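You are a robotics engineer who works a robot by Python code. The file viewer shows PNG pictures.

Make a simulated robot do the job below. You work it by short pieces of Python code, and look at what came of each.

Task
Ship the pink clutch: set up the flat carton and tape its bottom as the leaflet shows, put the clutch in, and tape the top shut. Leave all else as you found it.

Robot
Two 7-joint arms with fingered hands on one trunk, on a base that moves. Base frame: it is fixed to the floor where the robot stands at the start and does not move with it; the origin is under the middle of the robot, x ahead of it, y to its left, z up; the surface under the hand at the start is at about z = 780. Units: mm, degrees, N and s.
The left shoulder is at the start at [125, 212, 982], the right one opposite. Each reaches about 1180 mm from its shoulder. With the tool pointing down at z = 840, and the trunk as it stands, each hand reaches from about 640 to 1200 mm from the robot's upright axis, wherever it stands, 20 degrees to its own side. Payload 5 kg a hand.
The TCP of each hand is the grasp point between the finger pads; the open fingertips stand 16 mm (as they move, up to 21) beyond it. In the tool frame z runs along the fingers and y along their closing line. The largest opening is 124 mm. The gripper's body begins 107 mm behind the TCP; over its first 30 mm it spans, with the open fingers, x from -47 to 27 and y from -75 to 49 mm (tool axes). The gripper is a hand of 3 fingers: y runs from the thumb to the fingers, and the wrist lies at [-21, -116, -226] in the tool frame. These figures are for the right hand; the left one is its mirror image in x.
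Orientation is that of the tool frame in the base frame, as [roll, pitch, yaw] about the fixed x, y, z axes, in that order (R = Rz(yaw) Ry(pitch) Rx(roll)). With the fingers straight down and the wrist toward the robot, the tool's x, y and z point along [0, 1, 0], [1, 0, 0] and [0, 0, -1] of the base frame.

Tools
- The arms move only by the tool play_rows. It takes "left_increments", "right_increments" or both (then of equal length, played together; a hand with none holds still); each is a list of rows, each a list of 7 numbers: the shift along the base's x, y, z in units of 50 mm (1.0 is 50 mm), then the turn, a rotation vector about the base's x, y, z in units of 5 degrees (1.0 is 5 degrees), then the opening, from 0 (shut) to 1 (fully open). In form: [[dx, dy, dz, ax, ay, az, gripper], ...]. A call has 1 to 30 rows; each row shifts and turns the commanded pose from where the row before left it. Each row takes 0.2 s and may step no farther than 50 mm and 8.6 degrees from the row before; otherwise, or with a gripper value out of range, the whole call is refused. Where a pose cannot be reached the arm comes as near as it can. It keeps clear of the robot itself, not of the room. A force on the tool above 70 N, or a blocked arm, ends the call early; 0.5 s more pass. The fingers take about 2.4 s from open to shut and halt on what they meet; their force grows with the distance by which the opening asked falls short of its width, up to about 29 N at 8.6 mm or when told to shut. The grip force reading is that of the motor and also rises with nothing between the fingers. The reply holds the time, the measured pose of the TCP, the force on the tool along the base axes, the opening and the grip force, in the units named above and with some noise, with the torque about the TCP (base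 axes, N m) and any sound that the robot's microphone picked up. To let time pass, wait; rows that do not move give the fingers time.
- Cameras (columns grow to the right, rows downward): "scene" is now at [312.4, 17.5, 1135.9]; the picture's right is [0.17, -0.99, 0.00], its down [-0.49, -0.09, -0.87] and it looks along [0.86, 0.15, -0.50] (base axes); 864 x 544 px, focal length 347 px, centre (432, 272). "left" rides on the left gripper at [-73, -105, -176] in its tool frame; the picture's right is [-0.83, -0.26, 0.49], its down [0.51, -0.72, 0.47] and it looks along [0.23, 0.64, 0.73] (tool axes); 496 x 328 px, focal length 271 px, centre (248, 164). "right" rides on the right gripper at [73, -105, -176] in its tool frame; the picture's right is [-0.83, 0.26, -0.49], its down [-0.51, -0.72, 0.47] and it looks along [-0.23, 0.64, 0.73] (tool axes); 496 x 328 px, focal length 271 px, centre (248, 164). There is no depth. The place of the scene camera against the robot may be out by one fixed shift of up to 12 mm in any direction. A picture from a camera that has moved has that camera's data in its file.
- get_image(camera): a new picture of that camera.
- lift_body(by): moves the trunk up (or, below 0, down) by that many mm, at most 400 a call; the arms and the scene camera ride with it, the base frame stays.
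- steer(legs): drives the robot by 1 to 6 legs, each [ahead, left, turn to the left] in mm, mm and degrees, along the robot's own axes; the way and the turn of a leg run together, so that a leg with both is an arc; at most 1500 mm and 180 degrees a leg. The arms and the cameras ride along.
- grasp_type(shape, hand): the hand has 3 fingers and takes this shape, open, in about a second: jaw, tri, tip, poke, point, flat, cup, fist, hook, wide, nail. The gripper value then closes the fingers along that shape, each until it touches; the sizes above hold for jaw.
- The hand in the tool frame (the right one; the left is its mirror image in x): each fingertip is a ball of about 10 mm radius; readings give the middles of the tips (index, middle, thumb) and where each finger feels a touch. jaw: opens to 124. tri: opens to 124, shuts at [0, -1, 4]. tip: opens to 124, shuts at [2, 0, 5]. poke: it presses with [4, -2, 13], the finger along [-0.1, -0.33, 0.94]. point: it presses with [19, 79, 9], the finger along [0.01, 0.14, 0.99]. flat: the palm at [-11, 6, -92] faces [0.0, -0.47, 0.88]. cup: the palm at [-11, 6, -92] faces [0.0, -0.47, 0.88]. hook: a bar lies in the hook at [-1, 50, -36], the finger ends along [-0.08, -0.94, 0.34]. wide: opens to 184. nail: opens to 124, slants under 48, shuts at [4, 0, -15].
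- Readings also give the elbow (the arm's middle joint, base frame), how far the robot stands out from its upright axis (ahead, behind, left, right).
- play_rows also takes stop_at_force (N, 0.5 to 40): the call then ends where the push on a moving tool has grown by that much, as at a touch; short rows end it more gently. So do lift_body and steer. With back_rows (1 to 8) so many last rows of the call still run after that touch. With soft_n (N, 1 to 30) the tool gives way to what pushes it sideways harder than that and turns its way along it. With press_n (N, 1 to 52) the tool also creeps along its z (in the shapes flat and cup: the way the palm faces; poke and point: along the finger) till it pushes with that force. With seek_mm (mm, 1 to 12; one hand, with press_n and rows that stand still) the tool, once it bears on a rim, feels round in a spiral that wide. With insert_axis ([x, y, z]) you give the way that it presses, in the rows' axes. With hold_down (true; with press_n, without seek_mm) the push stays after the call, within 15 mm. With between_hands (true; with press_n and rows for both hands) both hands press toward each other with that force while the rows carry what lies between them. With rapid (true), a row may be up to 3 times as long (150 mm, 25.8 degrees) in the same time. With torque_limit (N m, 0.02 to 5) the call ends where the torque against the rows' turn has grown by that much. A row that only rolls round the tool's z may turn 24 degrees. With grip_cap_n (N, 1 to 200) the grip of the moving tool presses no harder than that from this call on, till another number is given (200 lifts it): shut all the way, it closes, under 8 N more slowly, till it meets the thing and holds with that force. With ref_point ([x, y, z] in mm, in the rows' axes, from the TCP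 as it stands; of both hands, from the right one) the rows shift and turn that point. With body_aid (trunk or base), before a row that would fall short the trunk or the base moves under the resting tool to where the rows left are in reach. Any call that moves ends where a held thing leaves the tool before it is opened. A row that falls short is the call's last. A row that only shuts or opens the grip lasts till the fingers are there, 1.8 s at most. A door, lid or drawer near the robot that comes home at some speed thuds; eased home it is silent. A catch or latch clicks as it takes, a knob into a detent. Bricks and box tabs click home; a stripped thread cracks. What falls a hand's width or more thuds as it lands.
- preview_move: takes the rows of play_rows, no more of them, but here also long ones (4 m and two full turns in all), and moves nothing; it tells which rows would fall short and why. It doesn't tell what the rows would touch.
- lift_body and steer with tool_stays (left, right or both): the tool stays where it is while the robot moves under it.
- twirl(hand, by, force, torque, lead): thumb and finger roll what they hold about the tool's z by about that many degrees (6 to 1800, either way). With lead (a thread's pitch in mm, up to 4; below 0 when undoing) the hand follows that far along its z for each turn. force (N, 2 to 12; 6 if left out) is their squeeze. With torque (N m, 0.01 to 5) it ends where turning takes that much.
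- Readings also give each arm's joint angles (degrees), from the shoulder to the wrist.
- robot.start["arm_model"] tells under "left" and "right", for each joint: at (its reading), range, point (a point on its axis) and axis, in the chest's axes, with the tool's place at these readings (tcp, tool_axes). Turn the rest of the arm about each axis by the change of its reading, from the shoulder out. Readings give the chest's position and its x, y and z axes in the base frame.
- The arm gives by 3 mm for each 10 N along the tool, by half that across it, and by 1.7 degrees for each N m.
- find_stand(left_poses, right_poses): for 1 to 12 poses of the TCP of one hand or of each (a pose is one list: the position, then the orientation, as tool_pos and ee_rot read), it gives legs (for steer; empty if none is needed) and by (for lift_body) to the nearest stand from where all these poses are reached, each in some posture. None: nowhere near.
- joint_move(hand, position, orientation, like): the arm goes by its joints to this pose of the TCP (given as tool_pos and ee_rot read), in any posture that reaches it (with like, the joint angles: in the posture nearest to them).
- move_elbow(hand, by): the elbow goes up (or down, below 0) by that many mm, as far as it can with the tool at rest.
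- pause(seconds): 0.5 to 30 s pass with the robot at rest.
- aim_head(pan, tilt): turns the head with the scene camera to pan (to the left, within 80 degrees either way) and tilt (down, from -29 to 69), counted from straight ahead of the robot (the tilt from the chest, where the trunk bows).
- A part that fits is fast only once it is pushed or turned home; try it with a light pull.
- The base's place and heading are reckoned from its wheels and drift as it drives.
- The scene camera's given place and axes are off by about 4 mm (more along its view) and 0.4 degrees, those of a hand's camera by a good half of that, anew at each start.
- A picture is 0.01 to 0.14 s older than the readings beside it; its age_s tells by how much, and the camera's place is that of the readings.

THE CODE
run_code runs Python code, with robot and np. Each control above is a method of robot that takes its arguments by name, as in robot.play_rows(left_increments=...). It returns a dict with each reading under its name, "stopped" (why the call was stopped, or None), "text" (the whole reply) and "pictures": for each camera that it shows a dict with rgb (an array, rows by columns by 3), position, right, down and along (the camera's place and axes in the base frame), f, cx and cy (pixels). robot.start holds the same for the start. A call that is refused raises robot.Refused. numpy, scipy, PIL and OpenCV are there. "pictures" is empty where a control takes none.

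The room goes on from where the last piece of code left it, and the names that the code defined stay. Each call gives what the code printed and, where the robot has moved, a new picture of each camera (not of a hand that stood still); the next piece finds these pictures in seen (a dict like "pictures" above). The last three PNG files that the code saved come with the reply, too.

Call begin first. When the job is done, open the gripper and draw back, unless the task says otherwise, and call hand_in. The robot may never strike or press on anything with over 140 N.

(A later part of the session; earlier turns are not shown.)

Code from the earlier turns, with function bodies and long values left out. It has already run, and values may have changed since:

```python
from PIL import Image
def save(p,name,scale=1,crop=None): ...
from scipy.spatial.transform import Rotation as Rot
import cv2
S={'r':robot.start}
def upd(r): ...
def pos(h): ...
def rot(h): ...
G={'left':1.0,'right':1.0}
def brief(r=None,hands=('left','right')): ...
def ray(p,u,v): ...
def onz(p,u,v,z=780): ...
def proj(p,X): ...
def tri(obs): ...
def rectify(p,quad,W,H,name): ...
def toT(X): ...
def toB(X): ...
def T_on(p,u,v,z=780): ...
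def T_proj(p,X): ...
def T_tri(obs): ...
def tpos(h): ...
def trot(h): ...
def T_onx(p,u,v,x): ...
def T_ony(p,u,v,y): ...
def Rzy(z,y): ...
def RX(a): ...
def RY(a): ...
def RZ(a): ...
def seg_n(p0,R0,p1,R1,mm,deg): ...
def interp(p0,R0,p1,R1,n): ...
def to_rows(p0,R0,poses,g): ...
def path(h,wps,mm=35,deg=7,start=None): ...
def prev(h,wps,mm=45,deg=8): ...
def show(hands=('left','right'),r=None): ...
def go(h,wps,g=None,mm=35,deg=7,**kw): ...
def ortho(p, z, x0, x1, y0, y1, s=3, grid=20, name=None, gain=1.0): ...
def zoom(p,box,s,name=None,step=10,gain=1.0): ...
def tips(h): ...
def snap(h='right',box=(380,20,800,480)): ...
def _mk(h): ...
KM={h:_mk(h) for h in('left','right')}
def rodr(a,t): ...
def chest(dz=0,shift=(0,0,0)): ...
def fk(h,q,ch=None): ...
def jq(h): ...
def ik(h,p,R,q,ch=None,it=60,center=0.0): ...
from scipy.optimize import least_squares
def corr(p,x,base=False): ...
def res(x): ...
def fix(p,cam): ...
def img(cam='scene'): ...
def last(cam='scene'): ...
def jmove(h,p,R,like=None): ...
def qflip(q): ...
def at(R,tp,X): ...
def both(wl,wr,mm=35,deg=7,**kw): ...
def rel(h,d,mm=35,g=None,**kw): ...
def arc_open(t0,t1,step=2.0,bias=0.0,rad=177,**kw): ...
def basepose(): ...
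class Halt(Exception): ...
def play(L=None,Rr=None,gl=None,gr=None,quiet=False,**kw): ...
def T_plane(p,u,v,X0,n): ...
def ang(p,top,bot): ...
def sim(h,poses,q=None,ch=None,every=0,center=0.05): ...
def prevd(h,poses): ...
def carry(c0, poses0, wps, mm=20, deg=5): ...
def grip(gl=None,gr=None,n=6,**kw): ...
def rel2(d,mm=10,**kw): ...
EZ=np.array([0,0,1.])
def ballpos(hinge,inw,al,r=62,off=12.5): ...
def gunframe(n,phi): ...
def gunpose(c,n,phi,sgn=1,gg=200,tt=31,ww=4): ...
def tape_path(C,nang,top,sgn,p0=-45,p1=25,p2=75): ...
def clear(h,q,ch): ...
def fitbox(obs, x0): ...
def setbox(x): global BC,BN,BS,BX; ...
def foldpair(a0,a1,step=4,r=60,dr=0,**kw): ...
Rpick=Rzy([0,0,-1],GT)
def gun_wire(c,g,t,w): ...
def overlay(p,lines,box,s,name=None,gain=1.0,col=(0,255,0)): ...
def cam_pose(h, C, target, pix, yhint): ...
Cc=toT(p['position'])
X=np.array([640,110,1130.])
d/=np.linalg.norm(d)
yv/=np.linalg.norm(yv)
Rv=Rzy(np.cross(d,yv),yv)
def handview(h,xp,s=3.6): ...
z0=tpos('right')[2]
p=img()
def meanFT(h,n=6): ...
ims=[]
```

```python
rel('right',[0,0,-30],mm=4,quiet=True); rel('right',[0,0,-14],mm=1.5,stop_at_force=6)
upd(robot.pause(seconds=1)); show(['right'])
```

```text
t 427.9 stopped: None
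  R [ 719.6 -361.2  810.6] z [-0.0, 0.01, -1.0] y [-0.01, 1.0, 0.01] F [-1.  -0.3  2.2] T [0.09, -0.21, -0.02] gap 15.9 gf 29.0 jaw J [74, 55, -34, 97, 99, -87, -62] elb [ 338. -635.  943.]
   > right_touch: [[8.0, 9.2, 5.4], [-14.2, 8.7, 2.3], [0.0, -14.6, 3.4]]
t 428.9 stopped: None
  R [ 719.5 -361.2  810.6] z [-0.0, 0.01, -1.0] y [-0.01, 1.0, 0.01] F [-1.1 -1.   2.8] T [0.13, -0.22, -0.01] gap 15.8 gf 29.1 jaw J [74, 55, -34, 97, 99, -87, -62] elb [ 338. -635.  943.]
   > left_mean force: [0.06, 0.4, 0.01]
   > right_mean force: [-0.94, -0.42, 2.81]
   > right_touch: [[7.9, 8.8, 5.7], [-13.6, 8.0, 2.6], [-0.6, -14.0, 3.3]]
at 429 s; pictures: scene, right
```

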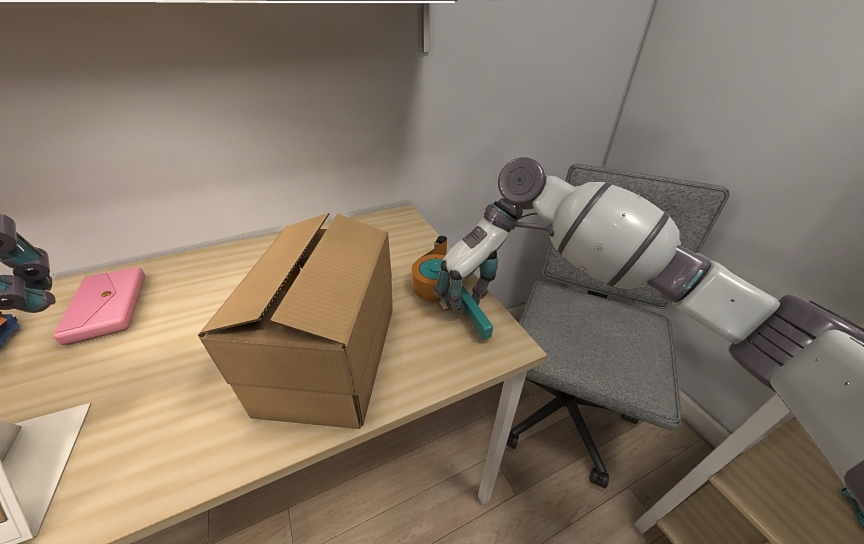

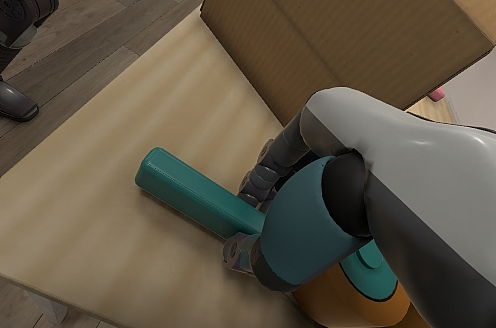

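```python
grip(None,0.35,n=2,quiet=True); go('right',[([tpos('right')[0],tpos('right')[1],810.5],None)],quiet=True); grip(None,0,n=3,quiet=True)
rel('right',[0,0,1.5],quiet=True)
z0=tpos('right')[2]
go('right',[([705,-325,z0],RZ(-17)*Rpick)],mm=8,deg=2,quiet=True)
r=upd(robot.steer(legs=[[-170,0,0]])); print(basepose())
go('right',[([517,-287,z0],RZ(-27.5)*Rpick)],mm=6,deg=1.5)
upd(robot.aim_head(pan=-22,tilt=45))
p=img(); zoom(p,(380,150,640,370),4,'a.png',20)
```

```text
(array([-129.2,  -38.7]), -0.2)
t 440.8 stopped: None
  R [ 517.2 -287.   806.6] z [0.0, 0.0, -1.0] y [0.35, 0.94, 0.0] F [ 0.3 -0.1 -1.4] T [0.02, -0.01, -0.07] gap 13.4 gf 28.4 jaw J [68, 57, -33, 112, 86, -73, -32] elb [ 138. -642.  936.]
   > right_touch: [[7.9, 8.1, 4.7], [-14.5, 5.7, 5.2], [-1.2, -15.2, 2.7]]
at 442 s; pictures: scene, right, left, a.png
```

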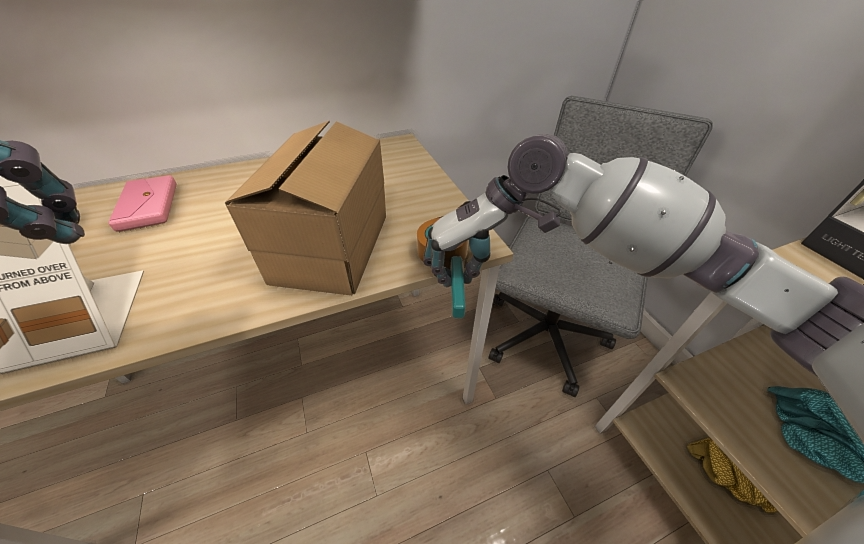

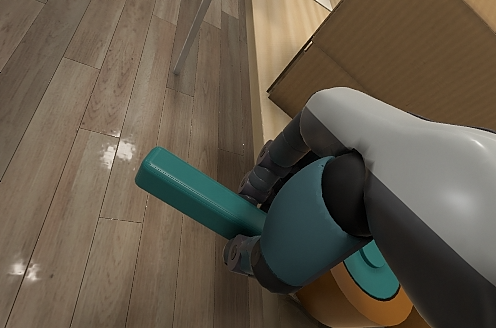

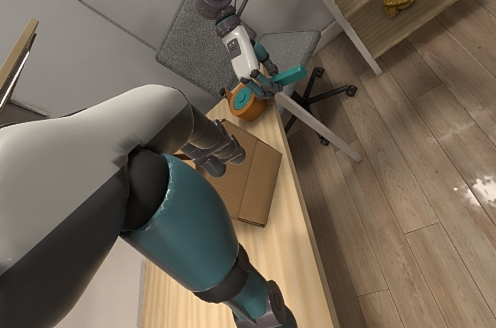

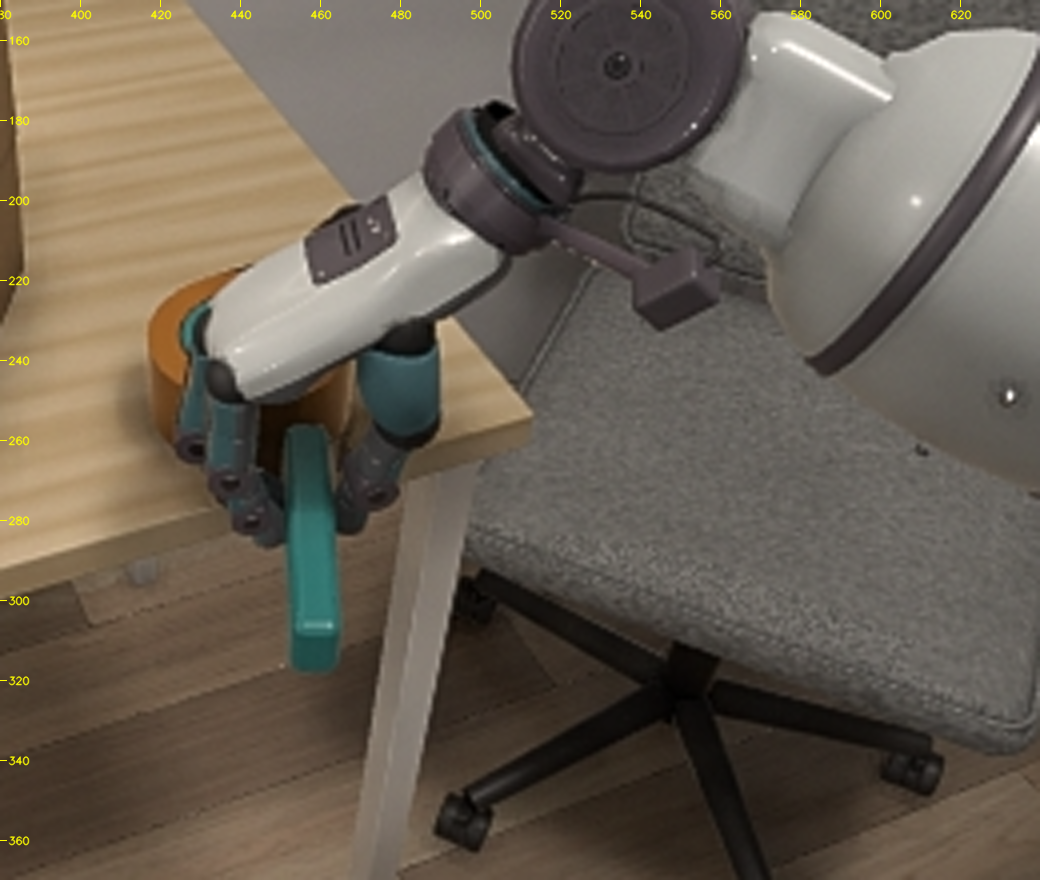

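```python
print('rack leg',T_on(p,600,430,0),'top edge',T_on(p,795,243,750),T_on(p,795,243,850))
rel('right',[0,0,-0.8],quiet=True)
grip(None,0.27,n=3); pR=img('right')
p=img(); zoom(p,(400,200,540,340),5,'a.png',20)
```

```text
rack leg [ 319.6 -816.     0. ] top edge [  368.9 -1111.    750. ] [ 319.7 -917.6  850. ]
t 443.9 stopped: None
  R [ 517.9 -290.   808.1] z [0.0, 0.0, -1.0] y [0.34, 0.94, 0.0] F [-0.2  0.6 -0.1] T [0.01, -0.01, 0.01] gap 34.4 gf 0.0 jaw J [67, 57, -33, 112, 86, -73, -33] elb [ 138. -642.  933.]
   > left_mean force: [0.17, 0.15, -0.18]
   > right_mean force: [-0.05, 0.06, -0.88]
at 444 s; pictures: scene, right, a.png
```

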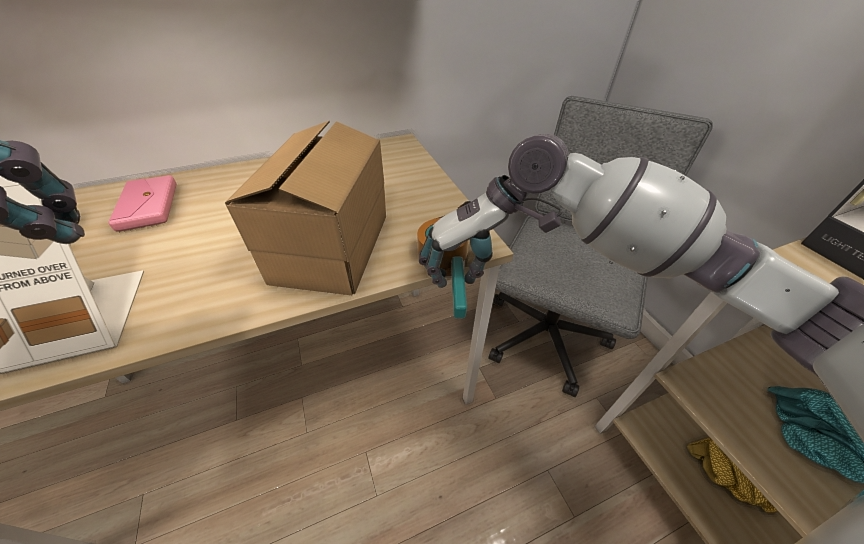

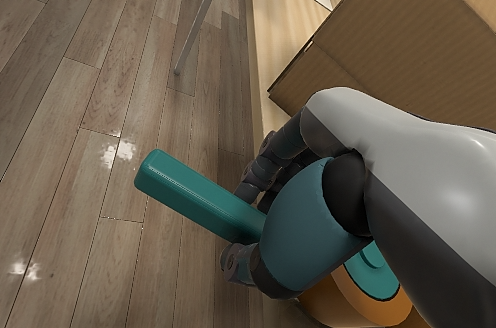

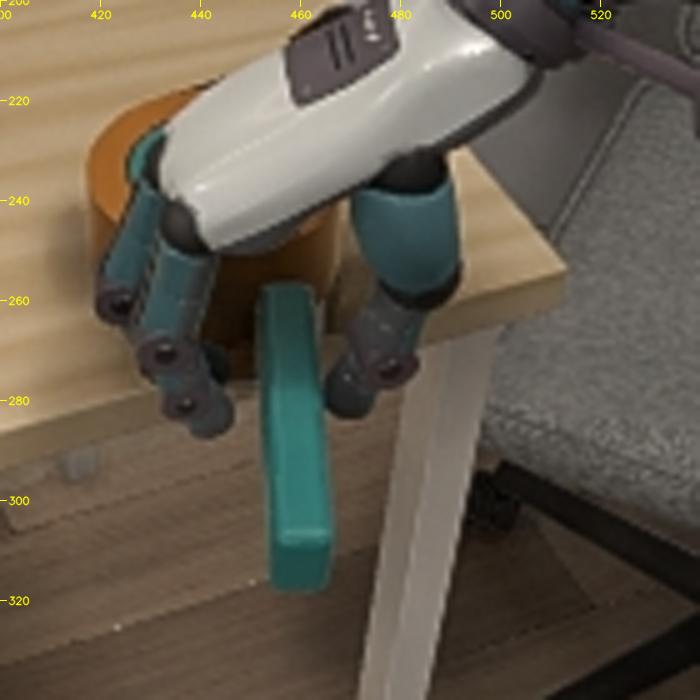

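```python
grip(None,0.45,n=2,quiet=True)
rel('right',[0,0,70],mm=15,quiet=True); pR=img('right')
rel('right',[-30,-110,20],mm=25,quiet=True); pR2=img('right')
p=img()
def gunlie(c,psi):
    return np.array([c[0],c[1],807.]),RZ(psi).apply([-1,0,0]),RZ(psi).apply([0,1,0]),EZ
W=gun_wire(*gunlie((700,-387),-20))
Image.fromarray(np.hstack([overlay(p,W,(400,180,520,330),5),overlay(pR2,W,(60,40,310,290),3,gain=1.3)])).save('a.png')
```

```text
at 448 s; pictures: scene, right, a.png
```

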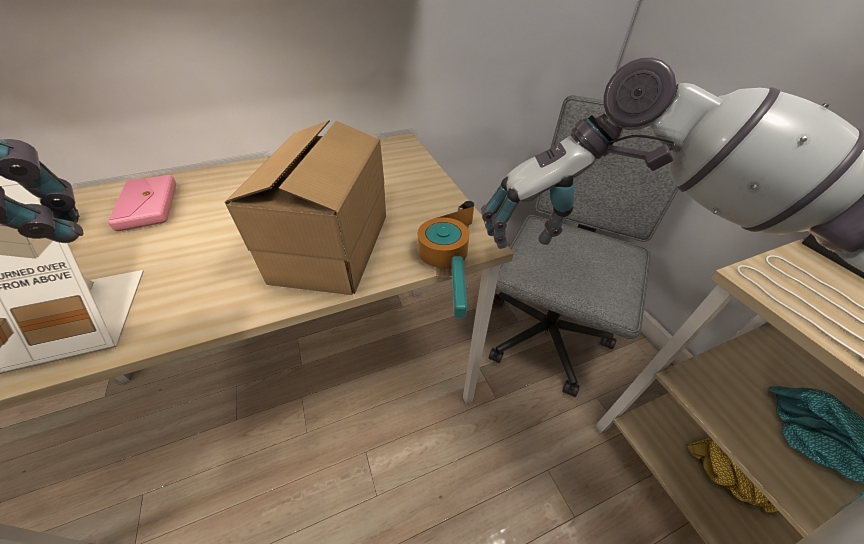

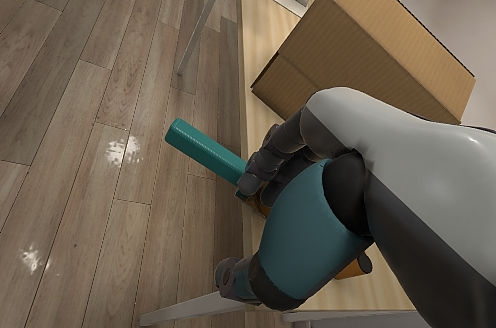

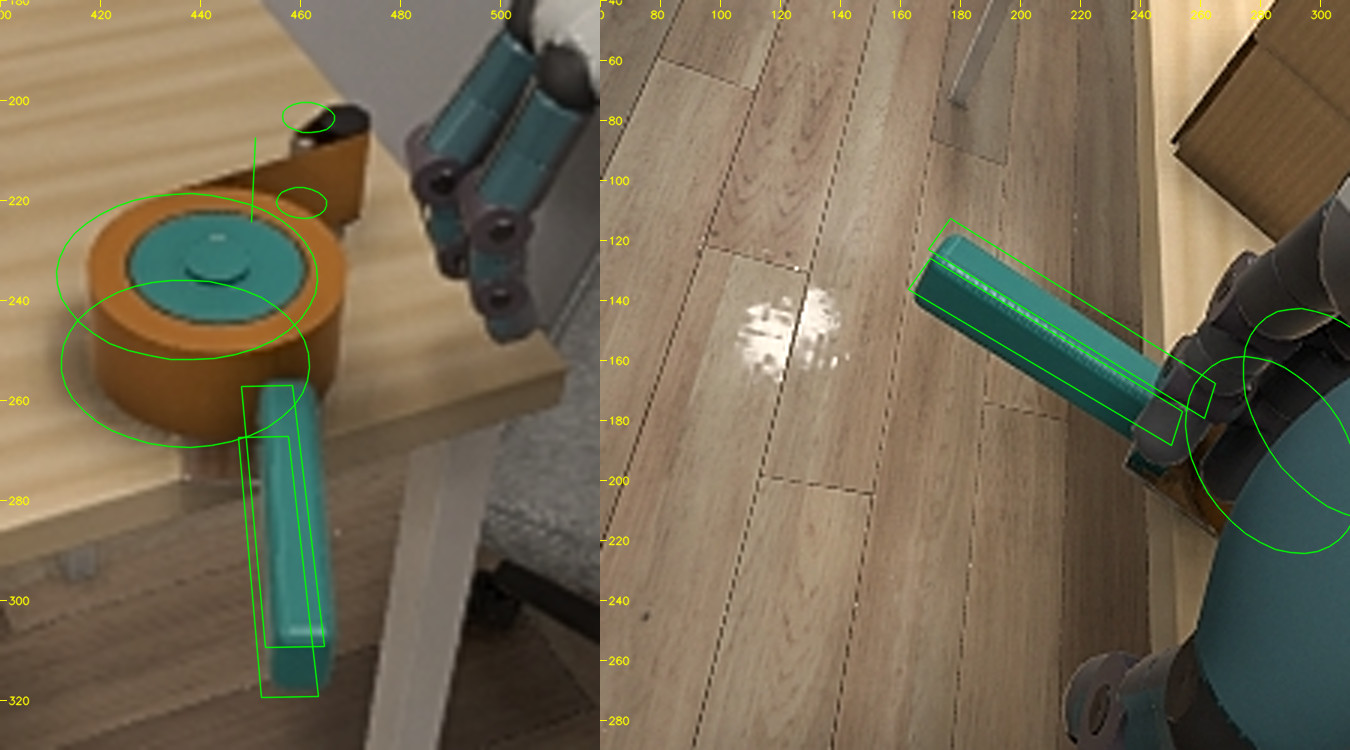

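```python
def fitlie(obs,x0):
    def r(x):
        c,g,t,w=gunlie(x[:2],x[2]);return np.concatenate([T_proj(p,c+q[0]*g+q[1]*t+q[2]*w)-[u,v] for p,u,v,q in obs])
    so=least_squares(r,x0);print('gun',so.x,so.fun.round(1));return so.x
GL=fitlie([(p,443.5,232.3,(109.6,59.9,30)),(p,468.7,204.5,(0,0,24)),(p,461.5,306.3,(297,31,14)),(p,457,257.3,(169,31,14)),(pR2,175,122,(297,31,14))],[700,-390,-20])
print('edge',T_on(p,400,286,779.5),T_on(p,513,254.5,779.5))
PALM=np.array([0,6,-92.]);FD=np.array([0,0.882,0.471]);MD=np.array([0,-0.471,0.882])
def hookpose(c,g,t,w,g0=240,skew=10,fo=24,mo=6,back=0,up=0):
    Rk=Rot.from_rotvec(w*np.radians(-skew))
    x=Rk.apply(-g);m=Rk.apply(t);f=-w
    R=Rot.from_matrix(np.column_stack([x,f,m])@np.column_stack([[1,0,0],FD,MD]).T)
    return (c+g0*g+20*t-back*t+up*w-R.apply(PALM+FD*fo+MD*mo+[-3,0,0]),R)
gl=gunlie(GL[:2],GL[2]);hp=hookpose(*gl);print(hp[0],hp[1].as_matrix().T,'thumb',hp[0]+hp[1].apply([61,60,-52]),'wrist',hp[0]+hp[1].apply([-21,-116,-226]))
wp=[([470,-400,900],RZ(-60)*trot('right')),hookpose(*gl,back=75,up=110),hookpose(*gl,back=75),hp]
Q,w_=sim('right',path('right',wp),every=4)
```

```text
gun [ 695.7 -402.4  -22.3] [-0.5 -1.4 -0.1 -1.4 -0.4  1.3  0.9 -0.8 -0.4 -0.3]
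edge [ 555.5 -189.   779.5] [ 553.3 -443.5  779.5]
[ 525.6 -228.5  793. ] [[ 0.8 -0.5  0. ]
 [-0.3 -0.4 -0.9]
 [ 0.5  0.7 -0.5]] thumb [ 537.5 -323.7  764.5] wrist [ 430.4 -339.5 1001.7]
0 [ 63.  73. -23. 115.  99. -71. -33.] err 0 0 elb [  62. -705. 1029.] wr [ 449. -512. 1122.]
4 [ 58.  81. -23. 124.  84. -59.   1.] err 0 0 elb [  23. -722. 1080.] wr [ 395. -485. 1124.]
8 [ 58.  82. -24. 132.  63. -65.  39.] err 0 0 elb [  20. -723. 1086.] wr [ 359. -440. 1125.]
12 [ 63.  76. -25. 130.  65. -77.  63.] err 0 0 elb [  50. -712. 1047.] wr [ 380. -428. 1131.]
16 [ 67.  73. -28. 128.  69. -84.  89.] err 0 0 elb [  69. -704. 1032.] wr [ 397. -423. 1132.]
20 [ 69.  72. -30. 126.  75. -85. 115.] err 0 0 elb [  78. -701. 1029.] wr [ 406. -421. 1129.]
24 [ 69.  72. -32. 126.  81. -83. 142.] err 0 0 elb [  80. -700. 1027.] wr [ 408. -417. 1121.]
28 [ 68.  72. -32. 128.  85. -78. 169.] err 0 0 elb [  80. -699. 1021.] wr [ 402. -408. 1111.]
32 [ 58.  70. -35. 125.  76. -69. 166.] err 0 0 elb [  62. -692.  987.] wr [ 402. -408. 1001.]
35 [ 62.  57. -35. 123.  68. -79. 171.] err 0 0 elb [ 118. -640.  912.] wr [ 430. -339. 1001.]
at 448 s; pictures: none, as the robot has not moved
```

```python
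def gunpose(c,n,phi,sgn=1,**k):
    s,g,t=gunframe(n,phi);return hookpose(np.array(c,float),g,t,-n)
qh=qflip(Q[-1]);qh,e1,e2,_=ik('right',*hp,qh,center=0.05);print(qh)
for nang,C in ((60,(727,-88)),):
  for dx in (-40,0,40):
    for top in (972,885):
        ps=tape_path(C,nang,top,1);ch=chest(shift=(dx,0,0))
        up=(hp[0]+[0,0,150],hp[1])
        pre=path('right',[up,(ps[0][0]+[0,-80,80],ps[0][1]),ps[0]],start=hp)
        Q0,w0=sim('right',pre,qh,ch);Q,w=sim('right',ps,Q0[-1],ch);cl=min(clear('right',q,ch) for q in Q)
        print(dx,top,'err %.0f %.0f'%(w0,w),'min',Q.min(0).round(),'max',Q.max(0).round(),'step',np.abs(np.diff(Q,axis=0)).max().round(),'clear %.0f %s'%cl)
```

```text
[  65.3   59.   -40.   123.3 -110.4   76.3   -8.3]
-40 972 err 98 319 min [  90.  -23.  -90.    2.  -73.   51. -140.] max [137.   8. -15.   2.  57.  99.  69.] step 75.0 clear -65 table
-40 885 err 96 303 min [  81.  -23.  -90.    2.  -72.   50. -143.] max [125.   9. -13.   4.  52. 100.  65.] step 53.0 clear -65 table
0 972 err 54 341 min [  88.  -23.  -90.    2.  -72.   55. -142.] max [140.  10. -18.   3.  61. 102.  71.] step 77.0 clear -61 table
0 885 err 50 322 min [  80.  -23.  -90.    2.  -71.   53. -146.] max [125.  11. -14.   6.  59. 103.  66.] step 75.0 clear -65 table
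40 972 err 9 2 min [  25.  -23.  -64.   27. -164.   25.  -10.] max [118.  43. -16. 144. -71.  73. 118.] step 54.0 clear 20 shelf
40 885 err 5 0 min [  25.  -10.  -64.   24. -164.   10.  -19.] max [112.  42. -22. 141. -68.  62. 116.] step 26.0 clear 97 shelf
at 448 s; pictures: none, as the robot has not moved
```

```python
def chest2(bx,by,hd,dz=0):
    cp,cR=chest();b,h0=basepose();Rz=RZ(hd-h0);b=np.array([b[0],b[1],0])
    return Rz.apply(cp-b)+[bx,by,dz],Rz.as_matrix()@cR
def margin(h,Q):
    k=KM[h];lo=k['lo'].copy();lo[3]=17;return np.minimum(Q-lo,k['hi']-Q).min(0)
for bx,by,hd in ((-130,-40,0),(-90,-40,0),(-60,-40,0),(-90,-40,15),(-60,-100,15),(-60,-140,25),(-60,30,0)):
    ch=chest2(bx,by,hd);o=[]
    for top in (972,885):
        ps=tape_path((727,-88),60,top,1,-30,25,65)
        q,e1,e2,_=ik('right',*ps[0],np.array([100,15,-30,50,40,-30,-100.]),ch,center=0.05)
        Q,w=sim('right',ps,q,ch);cl=min(clear('right',q,ch) for q in Q)
        o.append('err %.0f marg %s step %.0f clr %.0f %s'%(w,margin('right',Q).round().astype(int).tolist(),np.abs(np.diff(Q,axis=0)).max(),*cl))
    print(bx,by,hd,'\n   '.join(o))
ch=chest2(-90,-40,0);ps=tape_path((727,-88),60,972,1,-30,25,65);q,*_=ik('right',*ps[0],np.array([100,15,-30,50,40,-30,-100.]),ch,center=0.05);_=sim('right',ps,q,ch,every=5)
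```

```text
-130 -40 0 err 0 marg [58, 38, 91, 5, 88, 54, 71] step 18 clr 22 shelf
   err 0 marg [65, 38, 97, 8, 84, 61, 64] step 18 clr 98 shelf
-90 -40 0 err 0 marg [65, 42, 87, 0, 91, 50, 80] step 14 clr 22 shelf
   err 0 marg [71, 40, 94, 3, 88, 58, 74] step 14 clr 98 shelf
-60 -40 0 err 20 marg [69, 42, 86, 0, 93, 46, 85] step 12 clr 22 shelf
   err 3 marg [75, 41, 91, 0, 91, 55, 80] step 12 clr 98 shelf
-90 -40 15 err 48 marg [75, 48, 104, 0, 91, 45, 78] step 13 clr 22 shelf
   err 28 marg [83, 49, 111, 0, 88, 55, 80] step 12 clr 98 shelf
-60 -100 15 err 36 marg [79, 46, 90, 0, 98, 38, 85] step 11 clr 22 shelf
   err 22 marg [86, 45, 96, 0, 96, 49, 84] step 10 clr 95 table
-60 -140 25 err 44 marg [87, 50, 91, 0, 99, 34, 89] step 12 clr 22 shelf
   err 32 marg [96, 47, 100, 0, 97, 47, 88] step 12 clr 84 table
-60 30 0 err 46 marg [68, 48, 99, 0, 88, 50, 75] step 13 clr 22 shelf
   err 26 marg [75, 47, 103, 0, 85, 58, 73] step 13 clr 98 shelf
0 [101.  19. -21.  54.  73. -55. -92.] err 0 0 elb [ 433. -396.  999.] wr [ 840. -378. 1172.]
5 [105.  19. -22.  53.  73. -57. -89.] err 0 0 elb [ 442. -398. 1033.] wr [ 840. -378. 1227.]
10 [ 88.  29. -29. 105.  43. -38. -90.] err 0 0 elb [ 363. -471.  922.] wr [ 613. -246. 1210.]
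15 [ 83.  25. -29. 122.  28. -51. -77.] err 0 0 elb [ 354. -441.  883.] wr [ 498. -180. 1210.]
20 [ 82.  19. -35. 136.  16. -65. -69.] err 0 0 elb [ 364. -391.  865.] wr [ 383. -114. 1210.]
25 [ 70.  24. -59. 144. -24. -47. -85.] err 0 0 elb [ 283. -416.  794.] wr [ 278.  -53. 1048.]
30 [ 62.  26. -60. 141. -34. -39. -81.] err 0 0 elb [ 230. -432.  764.] wr [278. -53. 988.]
at 448 s; pictures: none, as the robot has not moved
```

```python
rel('right',[0,0,110],quiet=True)
upd(robot.grasp_type(shape='hook',hand='right')); G['right']=1
pre=hookpose(*gl,back=80,up=210)
q,e1,e2,_=ik('right',*pre,qh,center=0.05);print(q,e1,e2)
try: jmove('right',*pre,q)
except robot.Refused as e: print('refused',e)
print(S['r']['right_fingertips'])
```

```text
[ 81.8  72.2 -33.1 127.  -85.7  85.8  -8.3] 2.004076482656155e-05 5.232964437316623e-06
t 457.0 stopped: None
  R [ 494.3 -302.7 1003.1] z [0.47, 0.75, -0.47] y [-0.25, -0.39, -0.88] F [-0.5  0.6 -0.7] T [-0.04, -0.01, 0.0] gap 40.0 gf 0.1 hook J [82, 72, -33, 127, -85, 86, -8] elb [  98. -705. 1059.]
[[11.9, 41.9, -20.4], [-14.3, 46.4, -12.3], [63.1, 59.1, -51.8]]
at 457 s; pictures: scene, right
```

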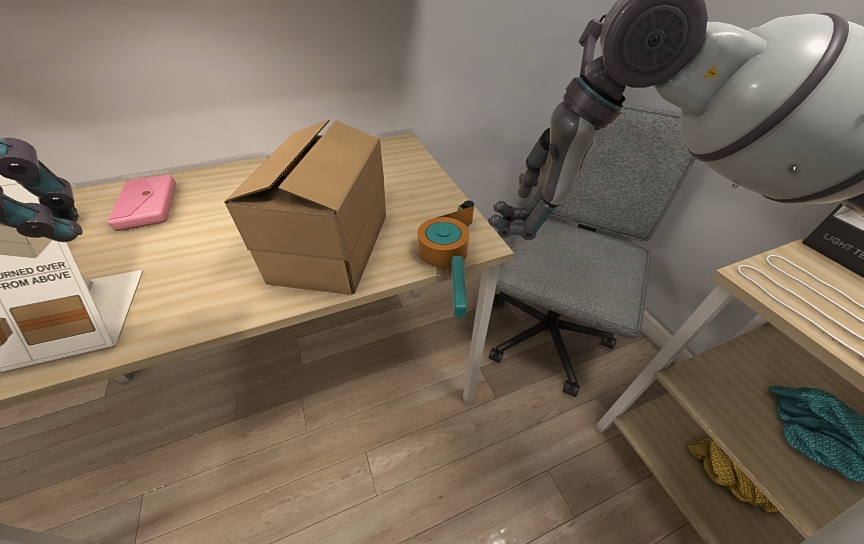

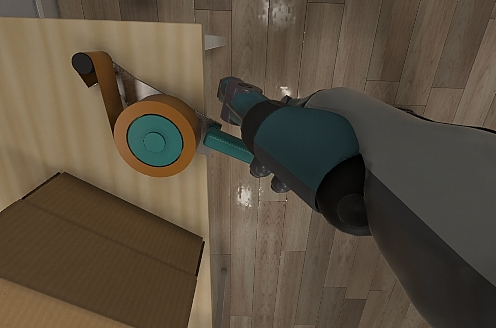

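```python
go('right',[hookpose(*gl,g0=246,back=80,up=60),hookpose(*gl,g0=246,back=70)],mm=20)
pR=img('right');p=img()
Image.fromarray(np.hstack([overlay(p,gun_wire(*gl),(400,180,560,350),4),overlay(pR,gun_wire(*gl),(0,20,330,300),2.43,gain=1.4)[:680]])).save('a.png')
```

```text
t 459.9 stopped: None
  R [ 494.4 -291.   792.7] z [0.47, 0.75, -0.47] y [-0.24, -0.4, -0.88] F [0.2 0.2 1. ] T [-0.0, 0.01, 0.0] gap 40.0 gf 0.0 hook J [63, 71, -41, 125, -104, 67, -13] elb [  68. -698. 1003.]
at 460 s; pictures: scene, right, a.png
```

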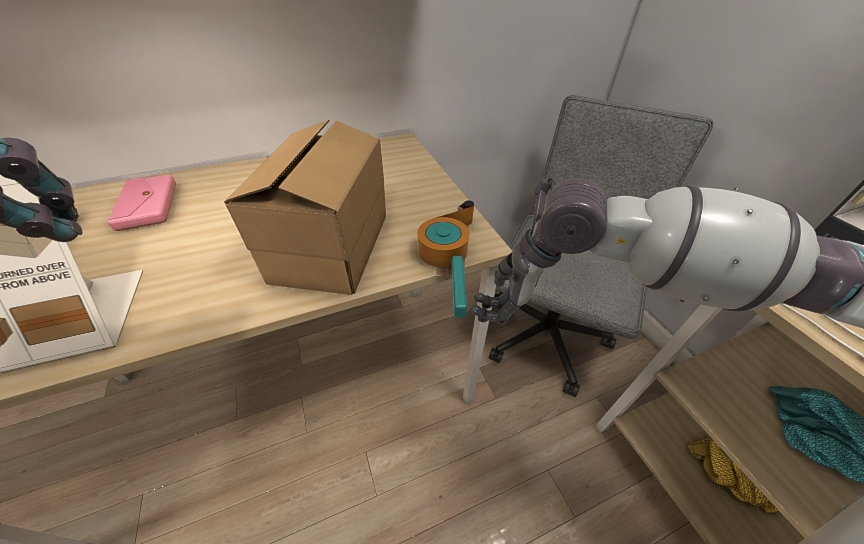

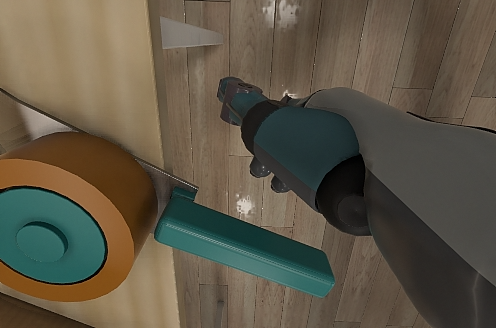

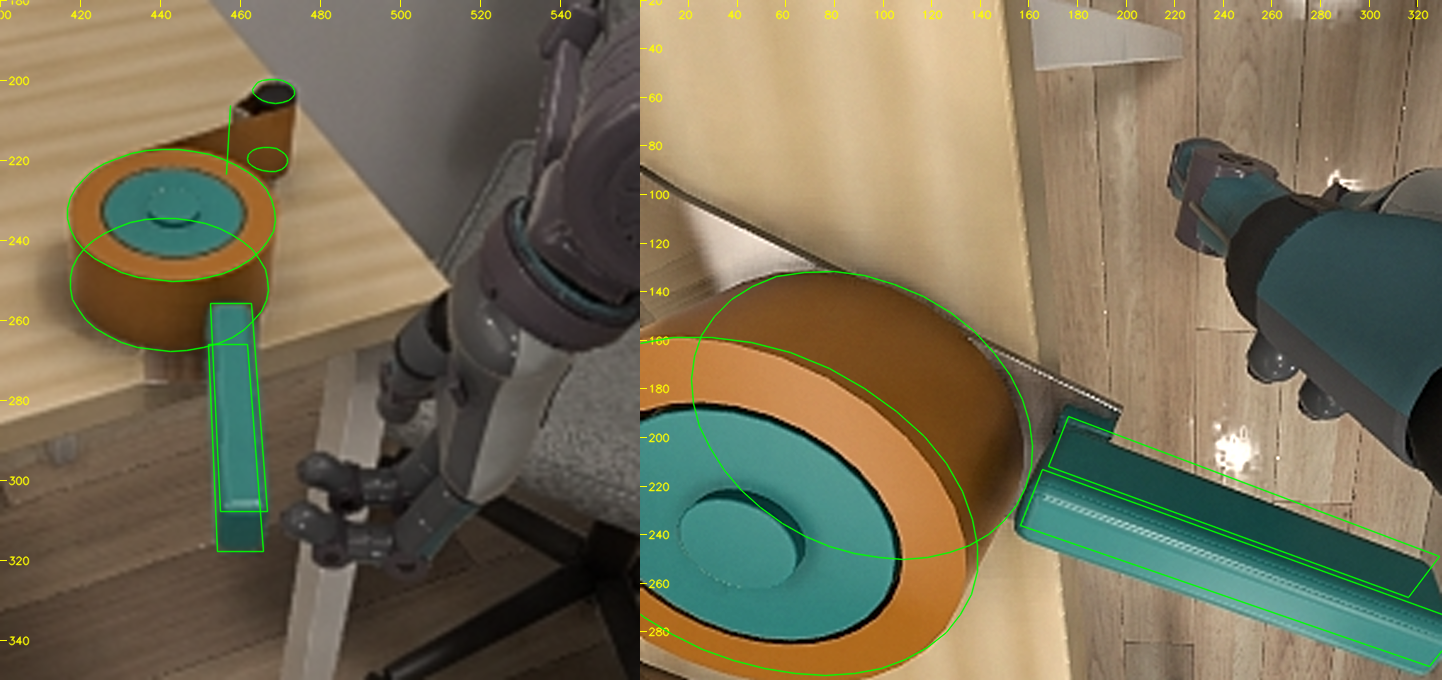

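```python
go('right',[hookpose(*gl,g0=246,back=15)],mm=8,quiet=True)
go('right',[hookpose(*gl,g0=246,back=-2)],mm=3)
pR=img('right');p=img()
Image.fromarray(np.hstack([zoom(p,(400,200,540,340),5),zoom(pR,(0,0,330,280),2.5,step=20,gain=1.4)])).save('a.png')
```

```text
t 463.3 stopped: None
  R [ 520.8 -225.   791.9] z [0.47, 0.74, -0.47] y [-0.25, -0.4, -0.88] F [-1.  -1.2  0.6] T [-0.04, 0.02, -0.01] gap 40.0 gf 0.2 hook J [68, 61, -44, 124, -110, 74, -6] elb [ 122. -657.  944.]
   > right_touch: [-, -, [58.9, 42.3, -49.8]]
at 463 s; pictures: scene, right, a.png
```

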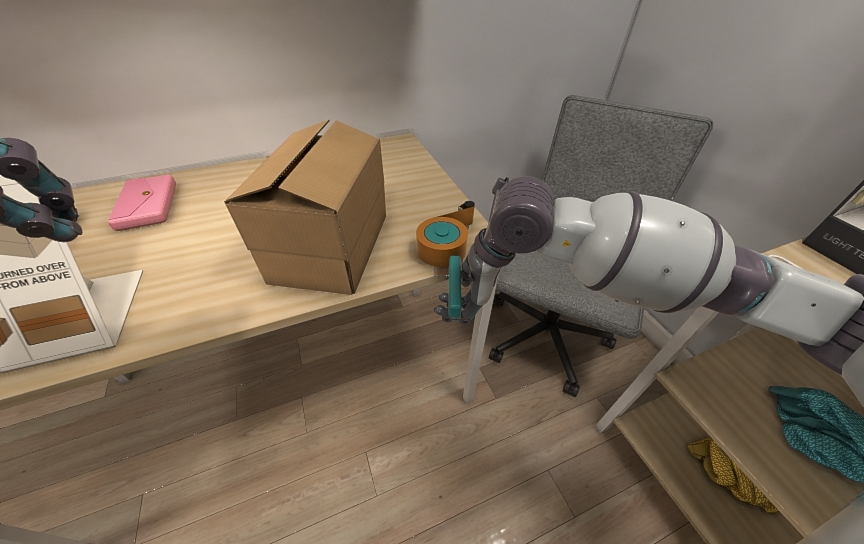

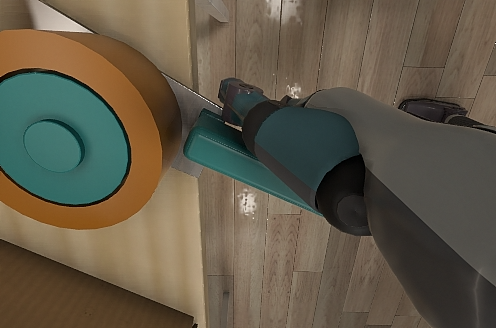

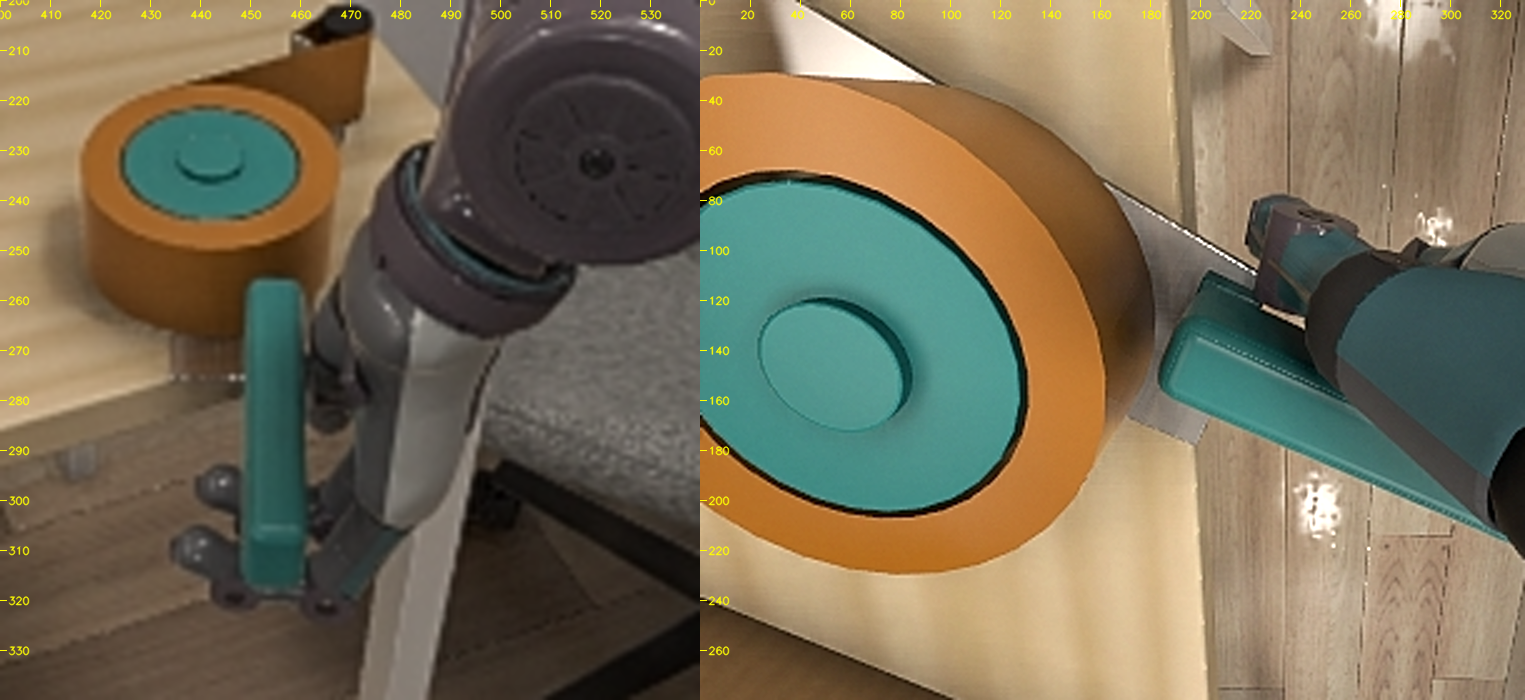

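```python
for g in (0.6,0.4,0.2,0):
    grip(None,g,n=3,quiet=True,grip_cap_n=200); r=S['r']; print(g,r['right_fingertips'],r.get('right_touch'),r['right_grip_force'],toT(r['right_force']),np.round(toT(r['right_torque']),2).tolist())
pR=img('right');p=img()
Image.fromarray(np.hstack([zoom(p,(400,200,540,340),5),zoom(pR,(0,0,330,280),2.5,step=20,gain=1.4)])).save('a.png')
```

```text
0.6 [[10.5, 18.9, -33.7], [-14.8, 18.6, -29.6], [62.0, 60.4, -52.0]] [[12.0, 21.3, -42.5], None, [59.7, 39.7, -52.2]] 3.4 [-0.  -0.3  1.1] [0.08, -0.03, -0.08]
0.4 [[11.2, 12.1, -40.7], [-13.6, 10.1, -42.5], [62.0, 60.4, -52.0]] [[13.7, 16.7, -46.2], None, [35.5, 0.0, -74.6]] 6.3 [-0.1 -1.3  0.1] [0.11, 0.01, -0.08]
0.2 [[11.0, 6.3, -46.8], [-13.8, 5.1, -51.8], [62.0, 60.4, -52.0]] [[12.7, 9.6, -52.1], [-12.0, 8.8, -59.4], [34.5, -0.9, -75.5]] 13.7 [ 0.6 -0.5 -0.2] [0.01, -0.09, -0.08]
0 [[10.6, 1.0, -51.6], [-14.9, 0.8, -60.1], [62.5, 58.9, -52.2]] [[13.1, 4.3, -56.9], [-12.2, 3.9, -66.9], [31.5, -1.4, -77.7]] 28.8 [-0.4 -0.5  0.4] [-0.04, -0.13, -0.16]
at 469 s; pictures: scene, right, a.png
```

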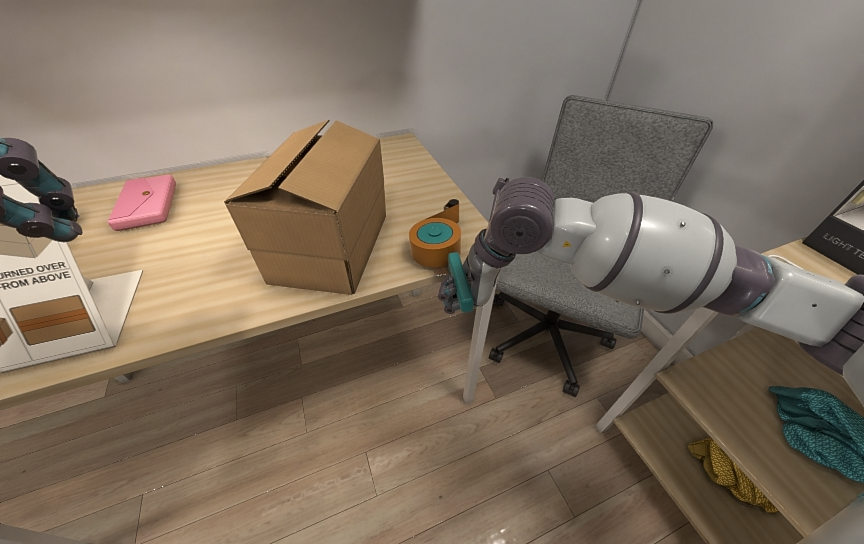

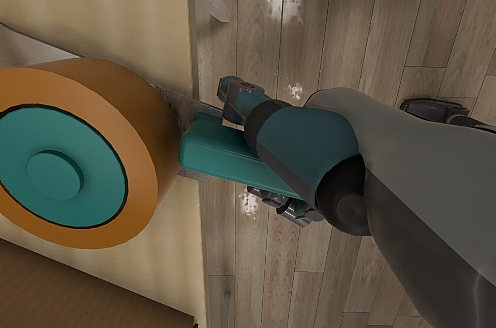

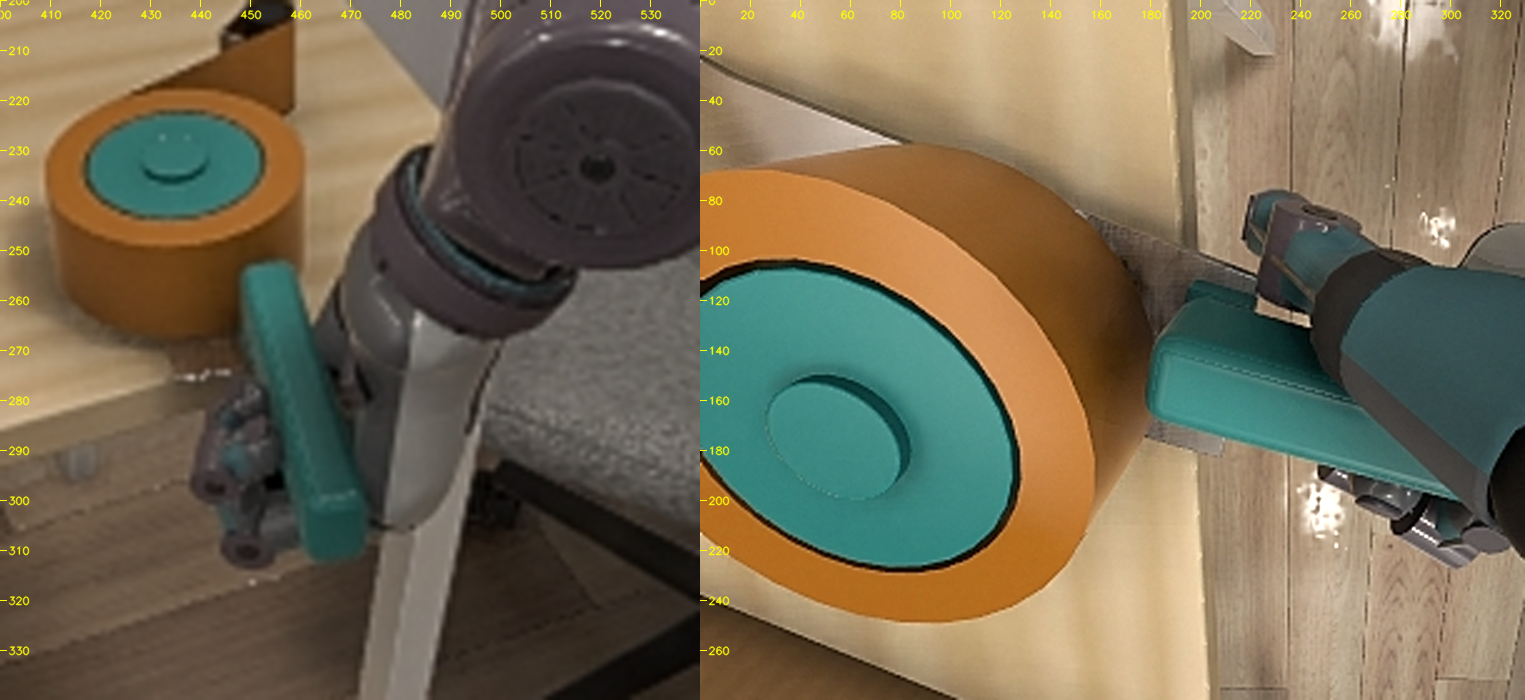

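```python
pR0=img('right');ims=[zoom(pR0,(0,0,330,280),1.5,step=0,gain=1.4)]
for dz in (12,20):
    rel('right',[0,0,dz],mm=3,quiet=True);F,Tq=meanFT('right',4);print(tpos('right')[2],F,np.round(Tq,3).tolist(),S['r']['right_fingertips'],S['r']['right_touch'])
    ims.append(zoom(img('right'),(0,0,330,280),1.5,step=0,gain=1.4))
Image.fromarray(np.hstack(ims)).save('a.png')
```

```text
805.1 [-0.2  0.  -3.1] [0.103, 0.152, -0.042] [[10.3, -1.1, -54.2], [-14.0, -1.2, -65.1], [63.2, 60.8, -51.4]] [[12.4, 0.7, -60.0], [-11.4, 1.1, -69.9], [30.2, -3.4, -80.0]]
826.1 [-0.1 -0.  -4.1] [0.247, 0.355, -0.005] [[10.3, -1.1, -54.2], [-14.8, -3.5, -64.9], [63.2, 60.8, -51.4]] [[13.4, -0.5, -60.1], [-12.1, 0.4, -70.3], [29.7, -3.5, -80.1]]
at 476 s; pictures: scene, right, a.png
```

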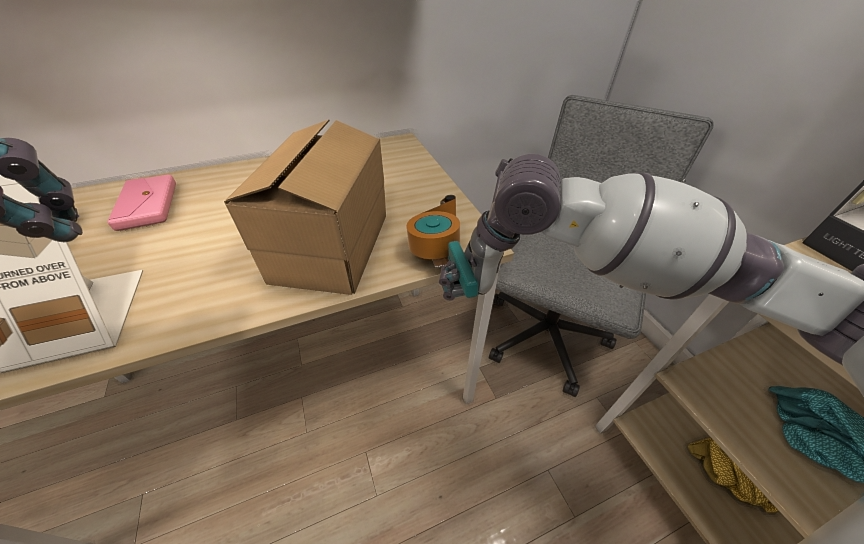

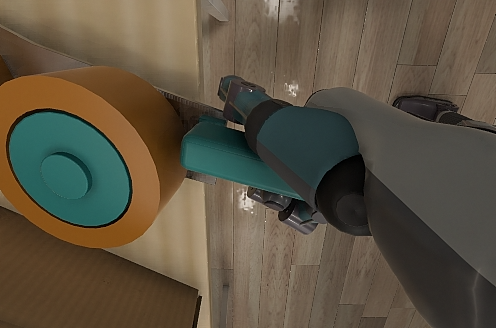

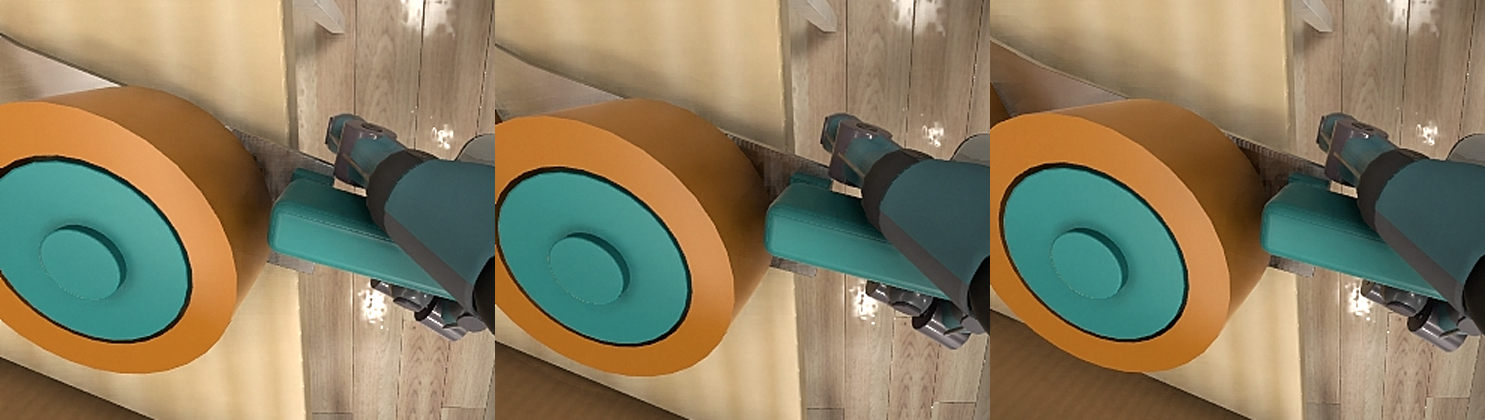

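```python
ims=[zoom(img('right'),(0,0,330,280),1.5,step=0,gain=1.4)]
for dz in (25,40):
    rel('right',[0,0,dz],mm=4,quiet=True);F,Tq=meanFT('right',4);print(tpos('right')[2],F,np.round(Tq,3).tolist(),S['r']['right_fingertips'],S['r']['right_touch'])
    ims.append(zoom(img('right'),(0,0,330,280),1.5,step=0,gain=1.4))
Image.fromarray(np.hstack(ims)).save('a.png')
```

```text
850.3 [-0.1  0.2 -4.2] [0.253, 0.362, 0.005] [[10.3, -1.1, -54.2], [-14.8, -3.5, -64.9], [63.2, 60.8, -51.4]] [[12.6, -0.7, -60.1], [-12.1, -0.3, -71.2], [29.9, -3.2, -80.3]]
890.9 [ 0.1 -0.1 -4.2] [0.263, 0.355, -0.0] [[10.3, -1.1, -54.2], [-14.8, -3.5, -64.9], [63.2, 60.8, -51.4]] [[13.8, -0.6, -59.7], [-12.2, -0.7, -71.7], [30.2, -3.7, -80.2]]
at 484 s; pictures: scene, right, a.png
```

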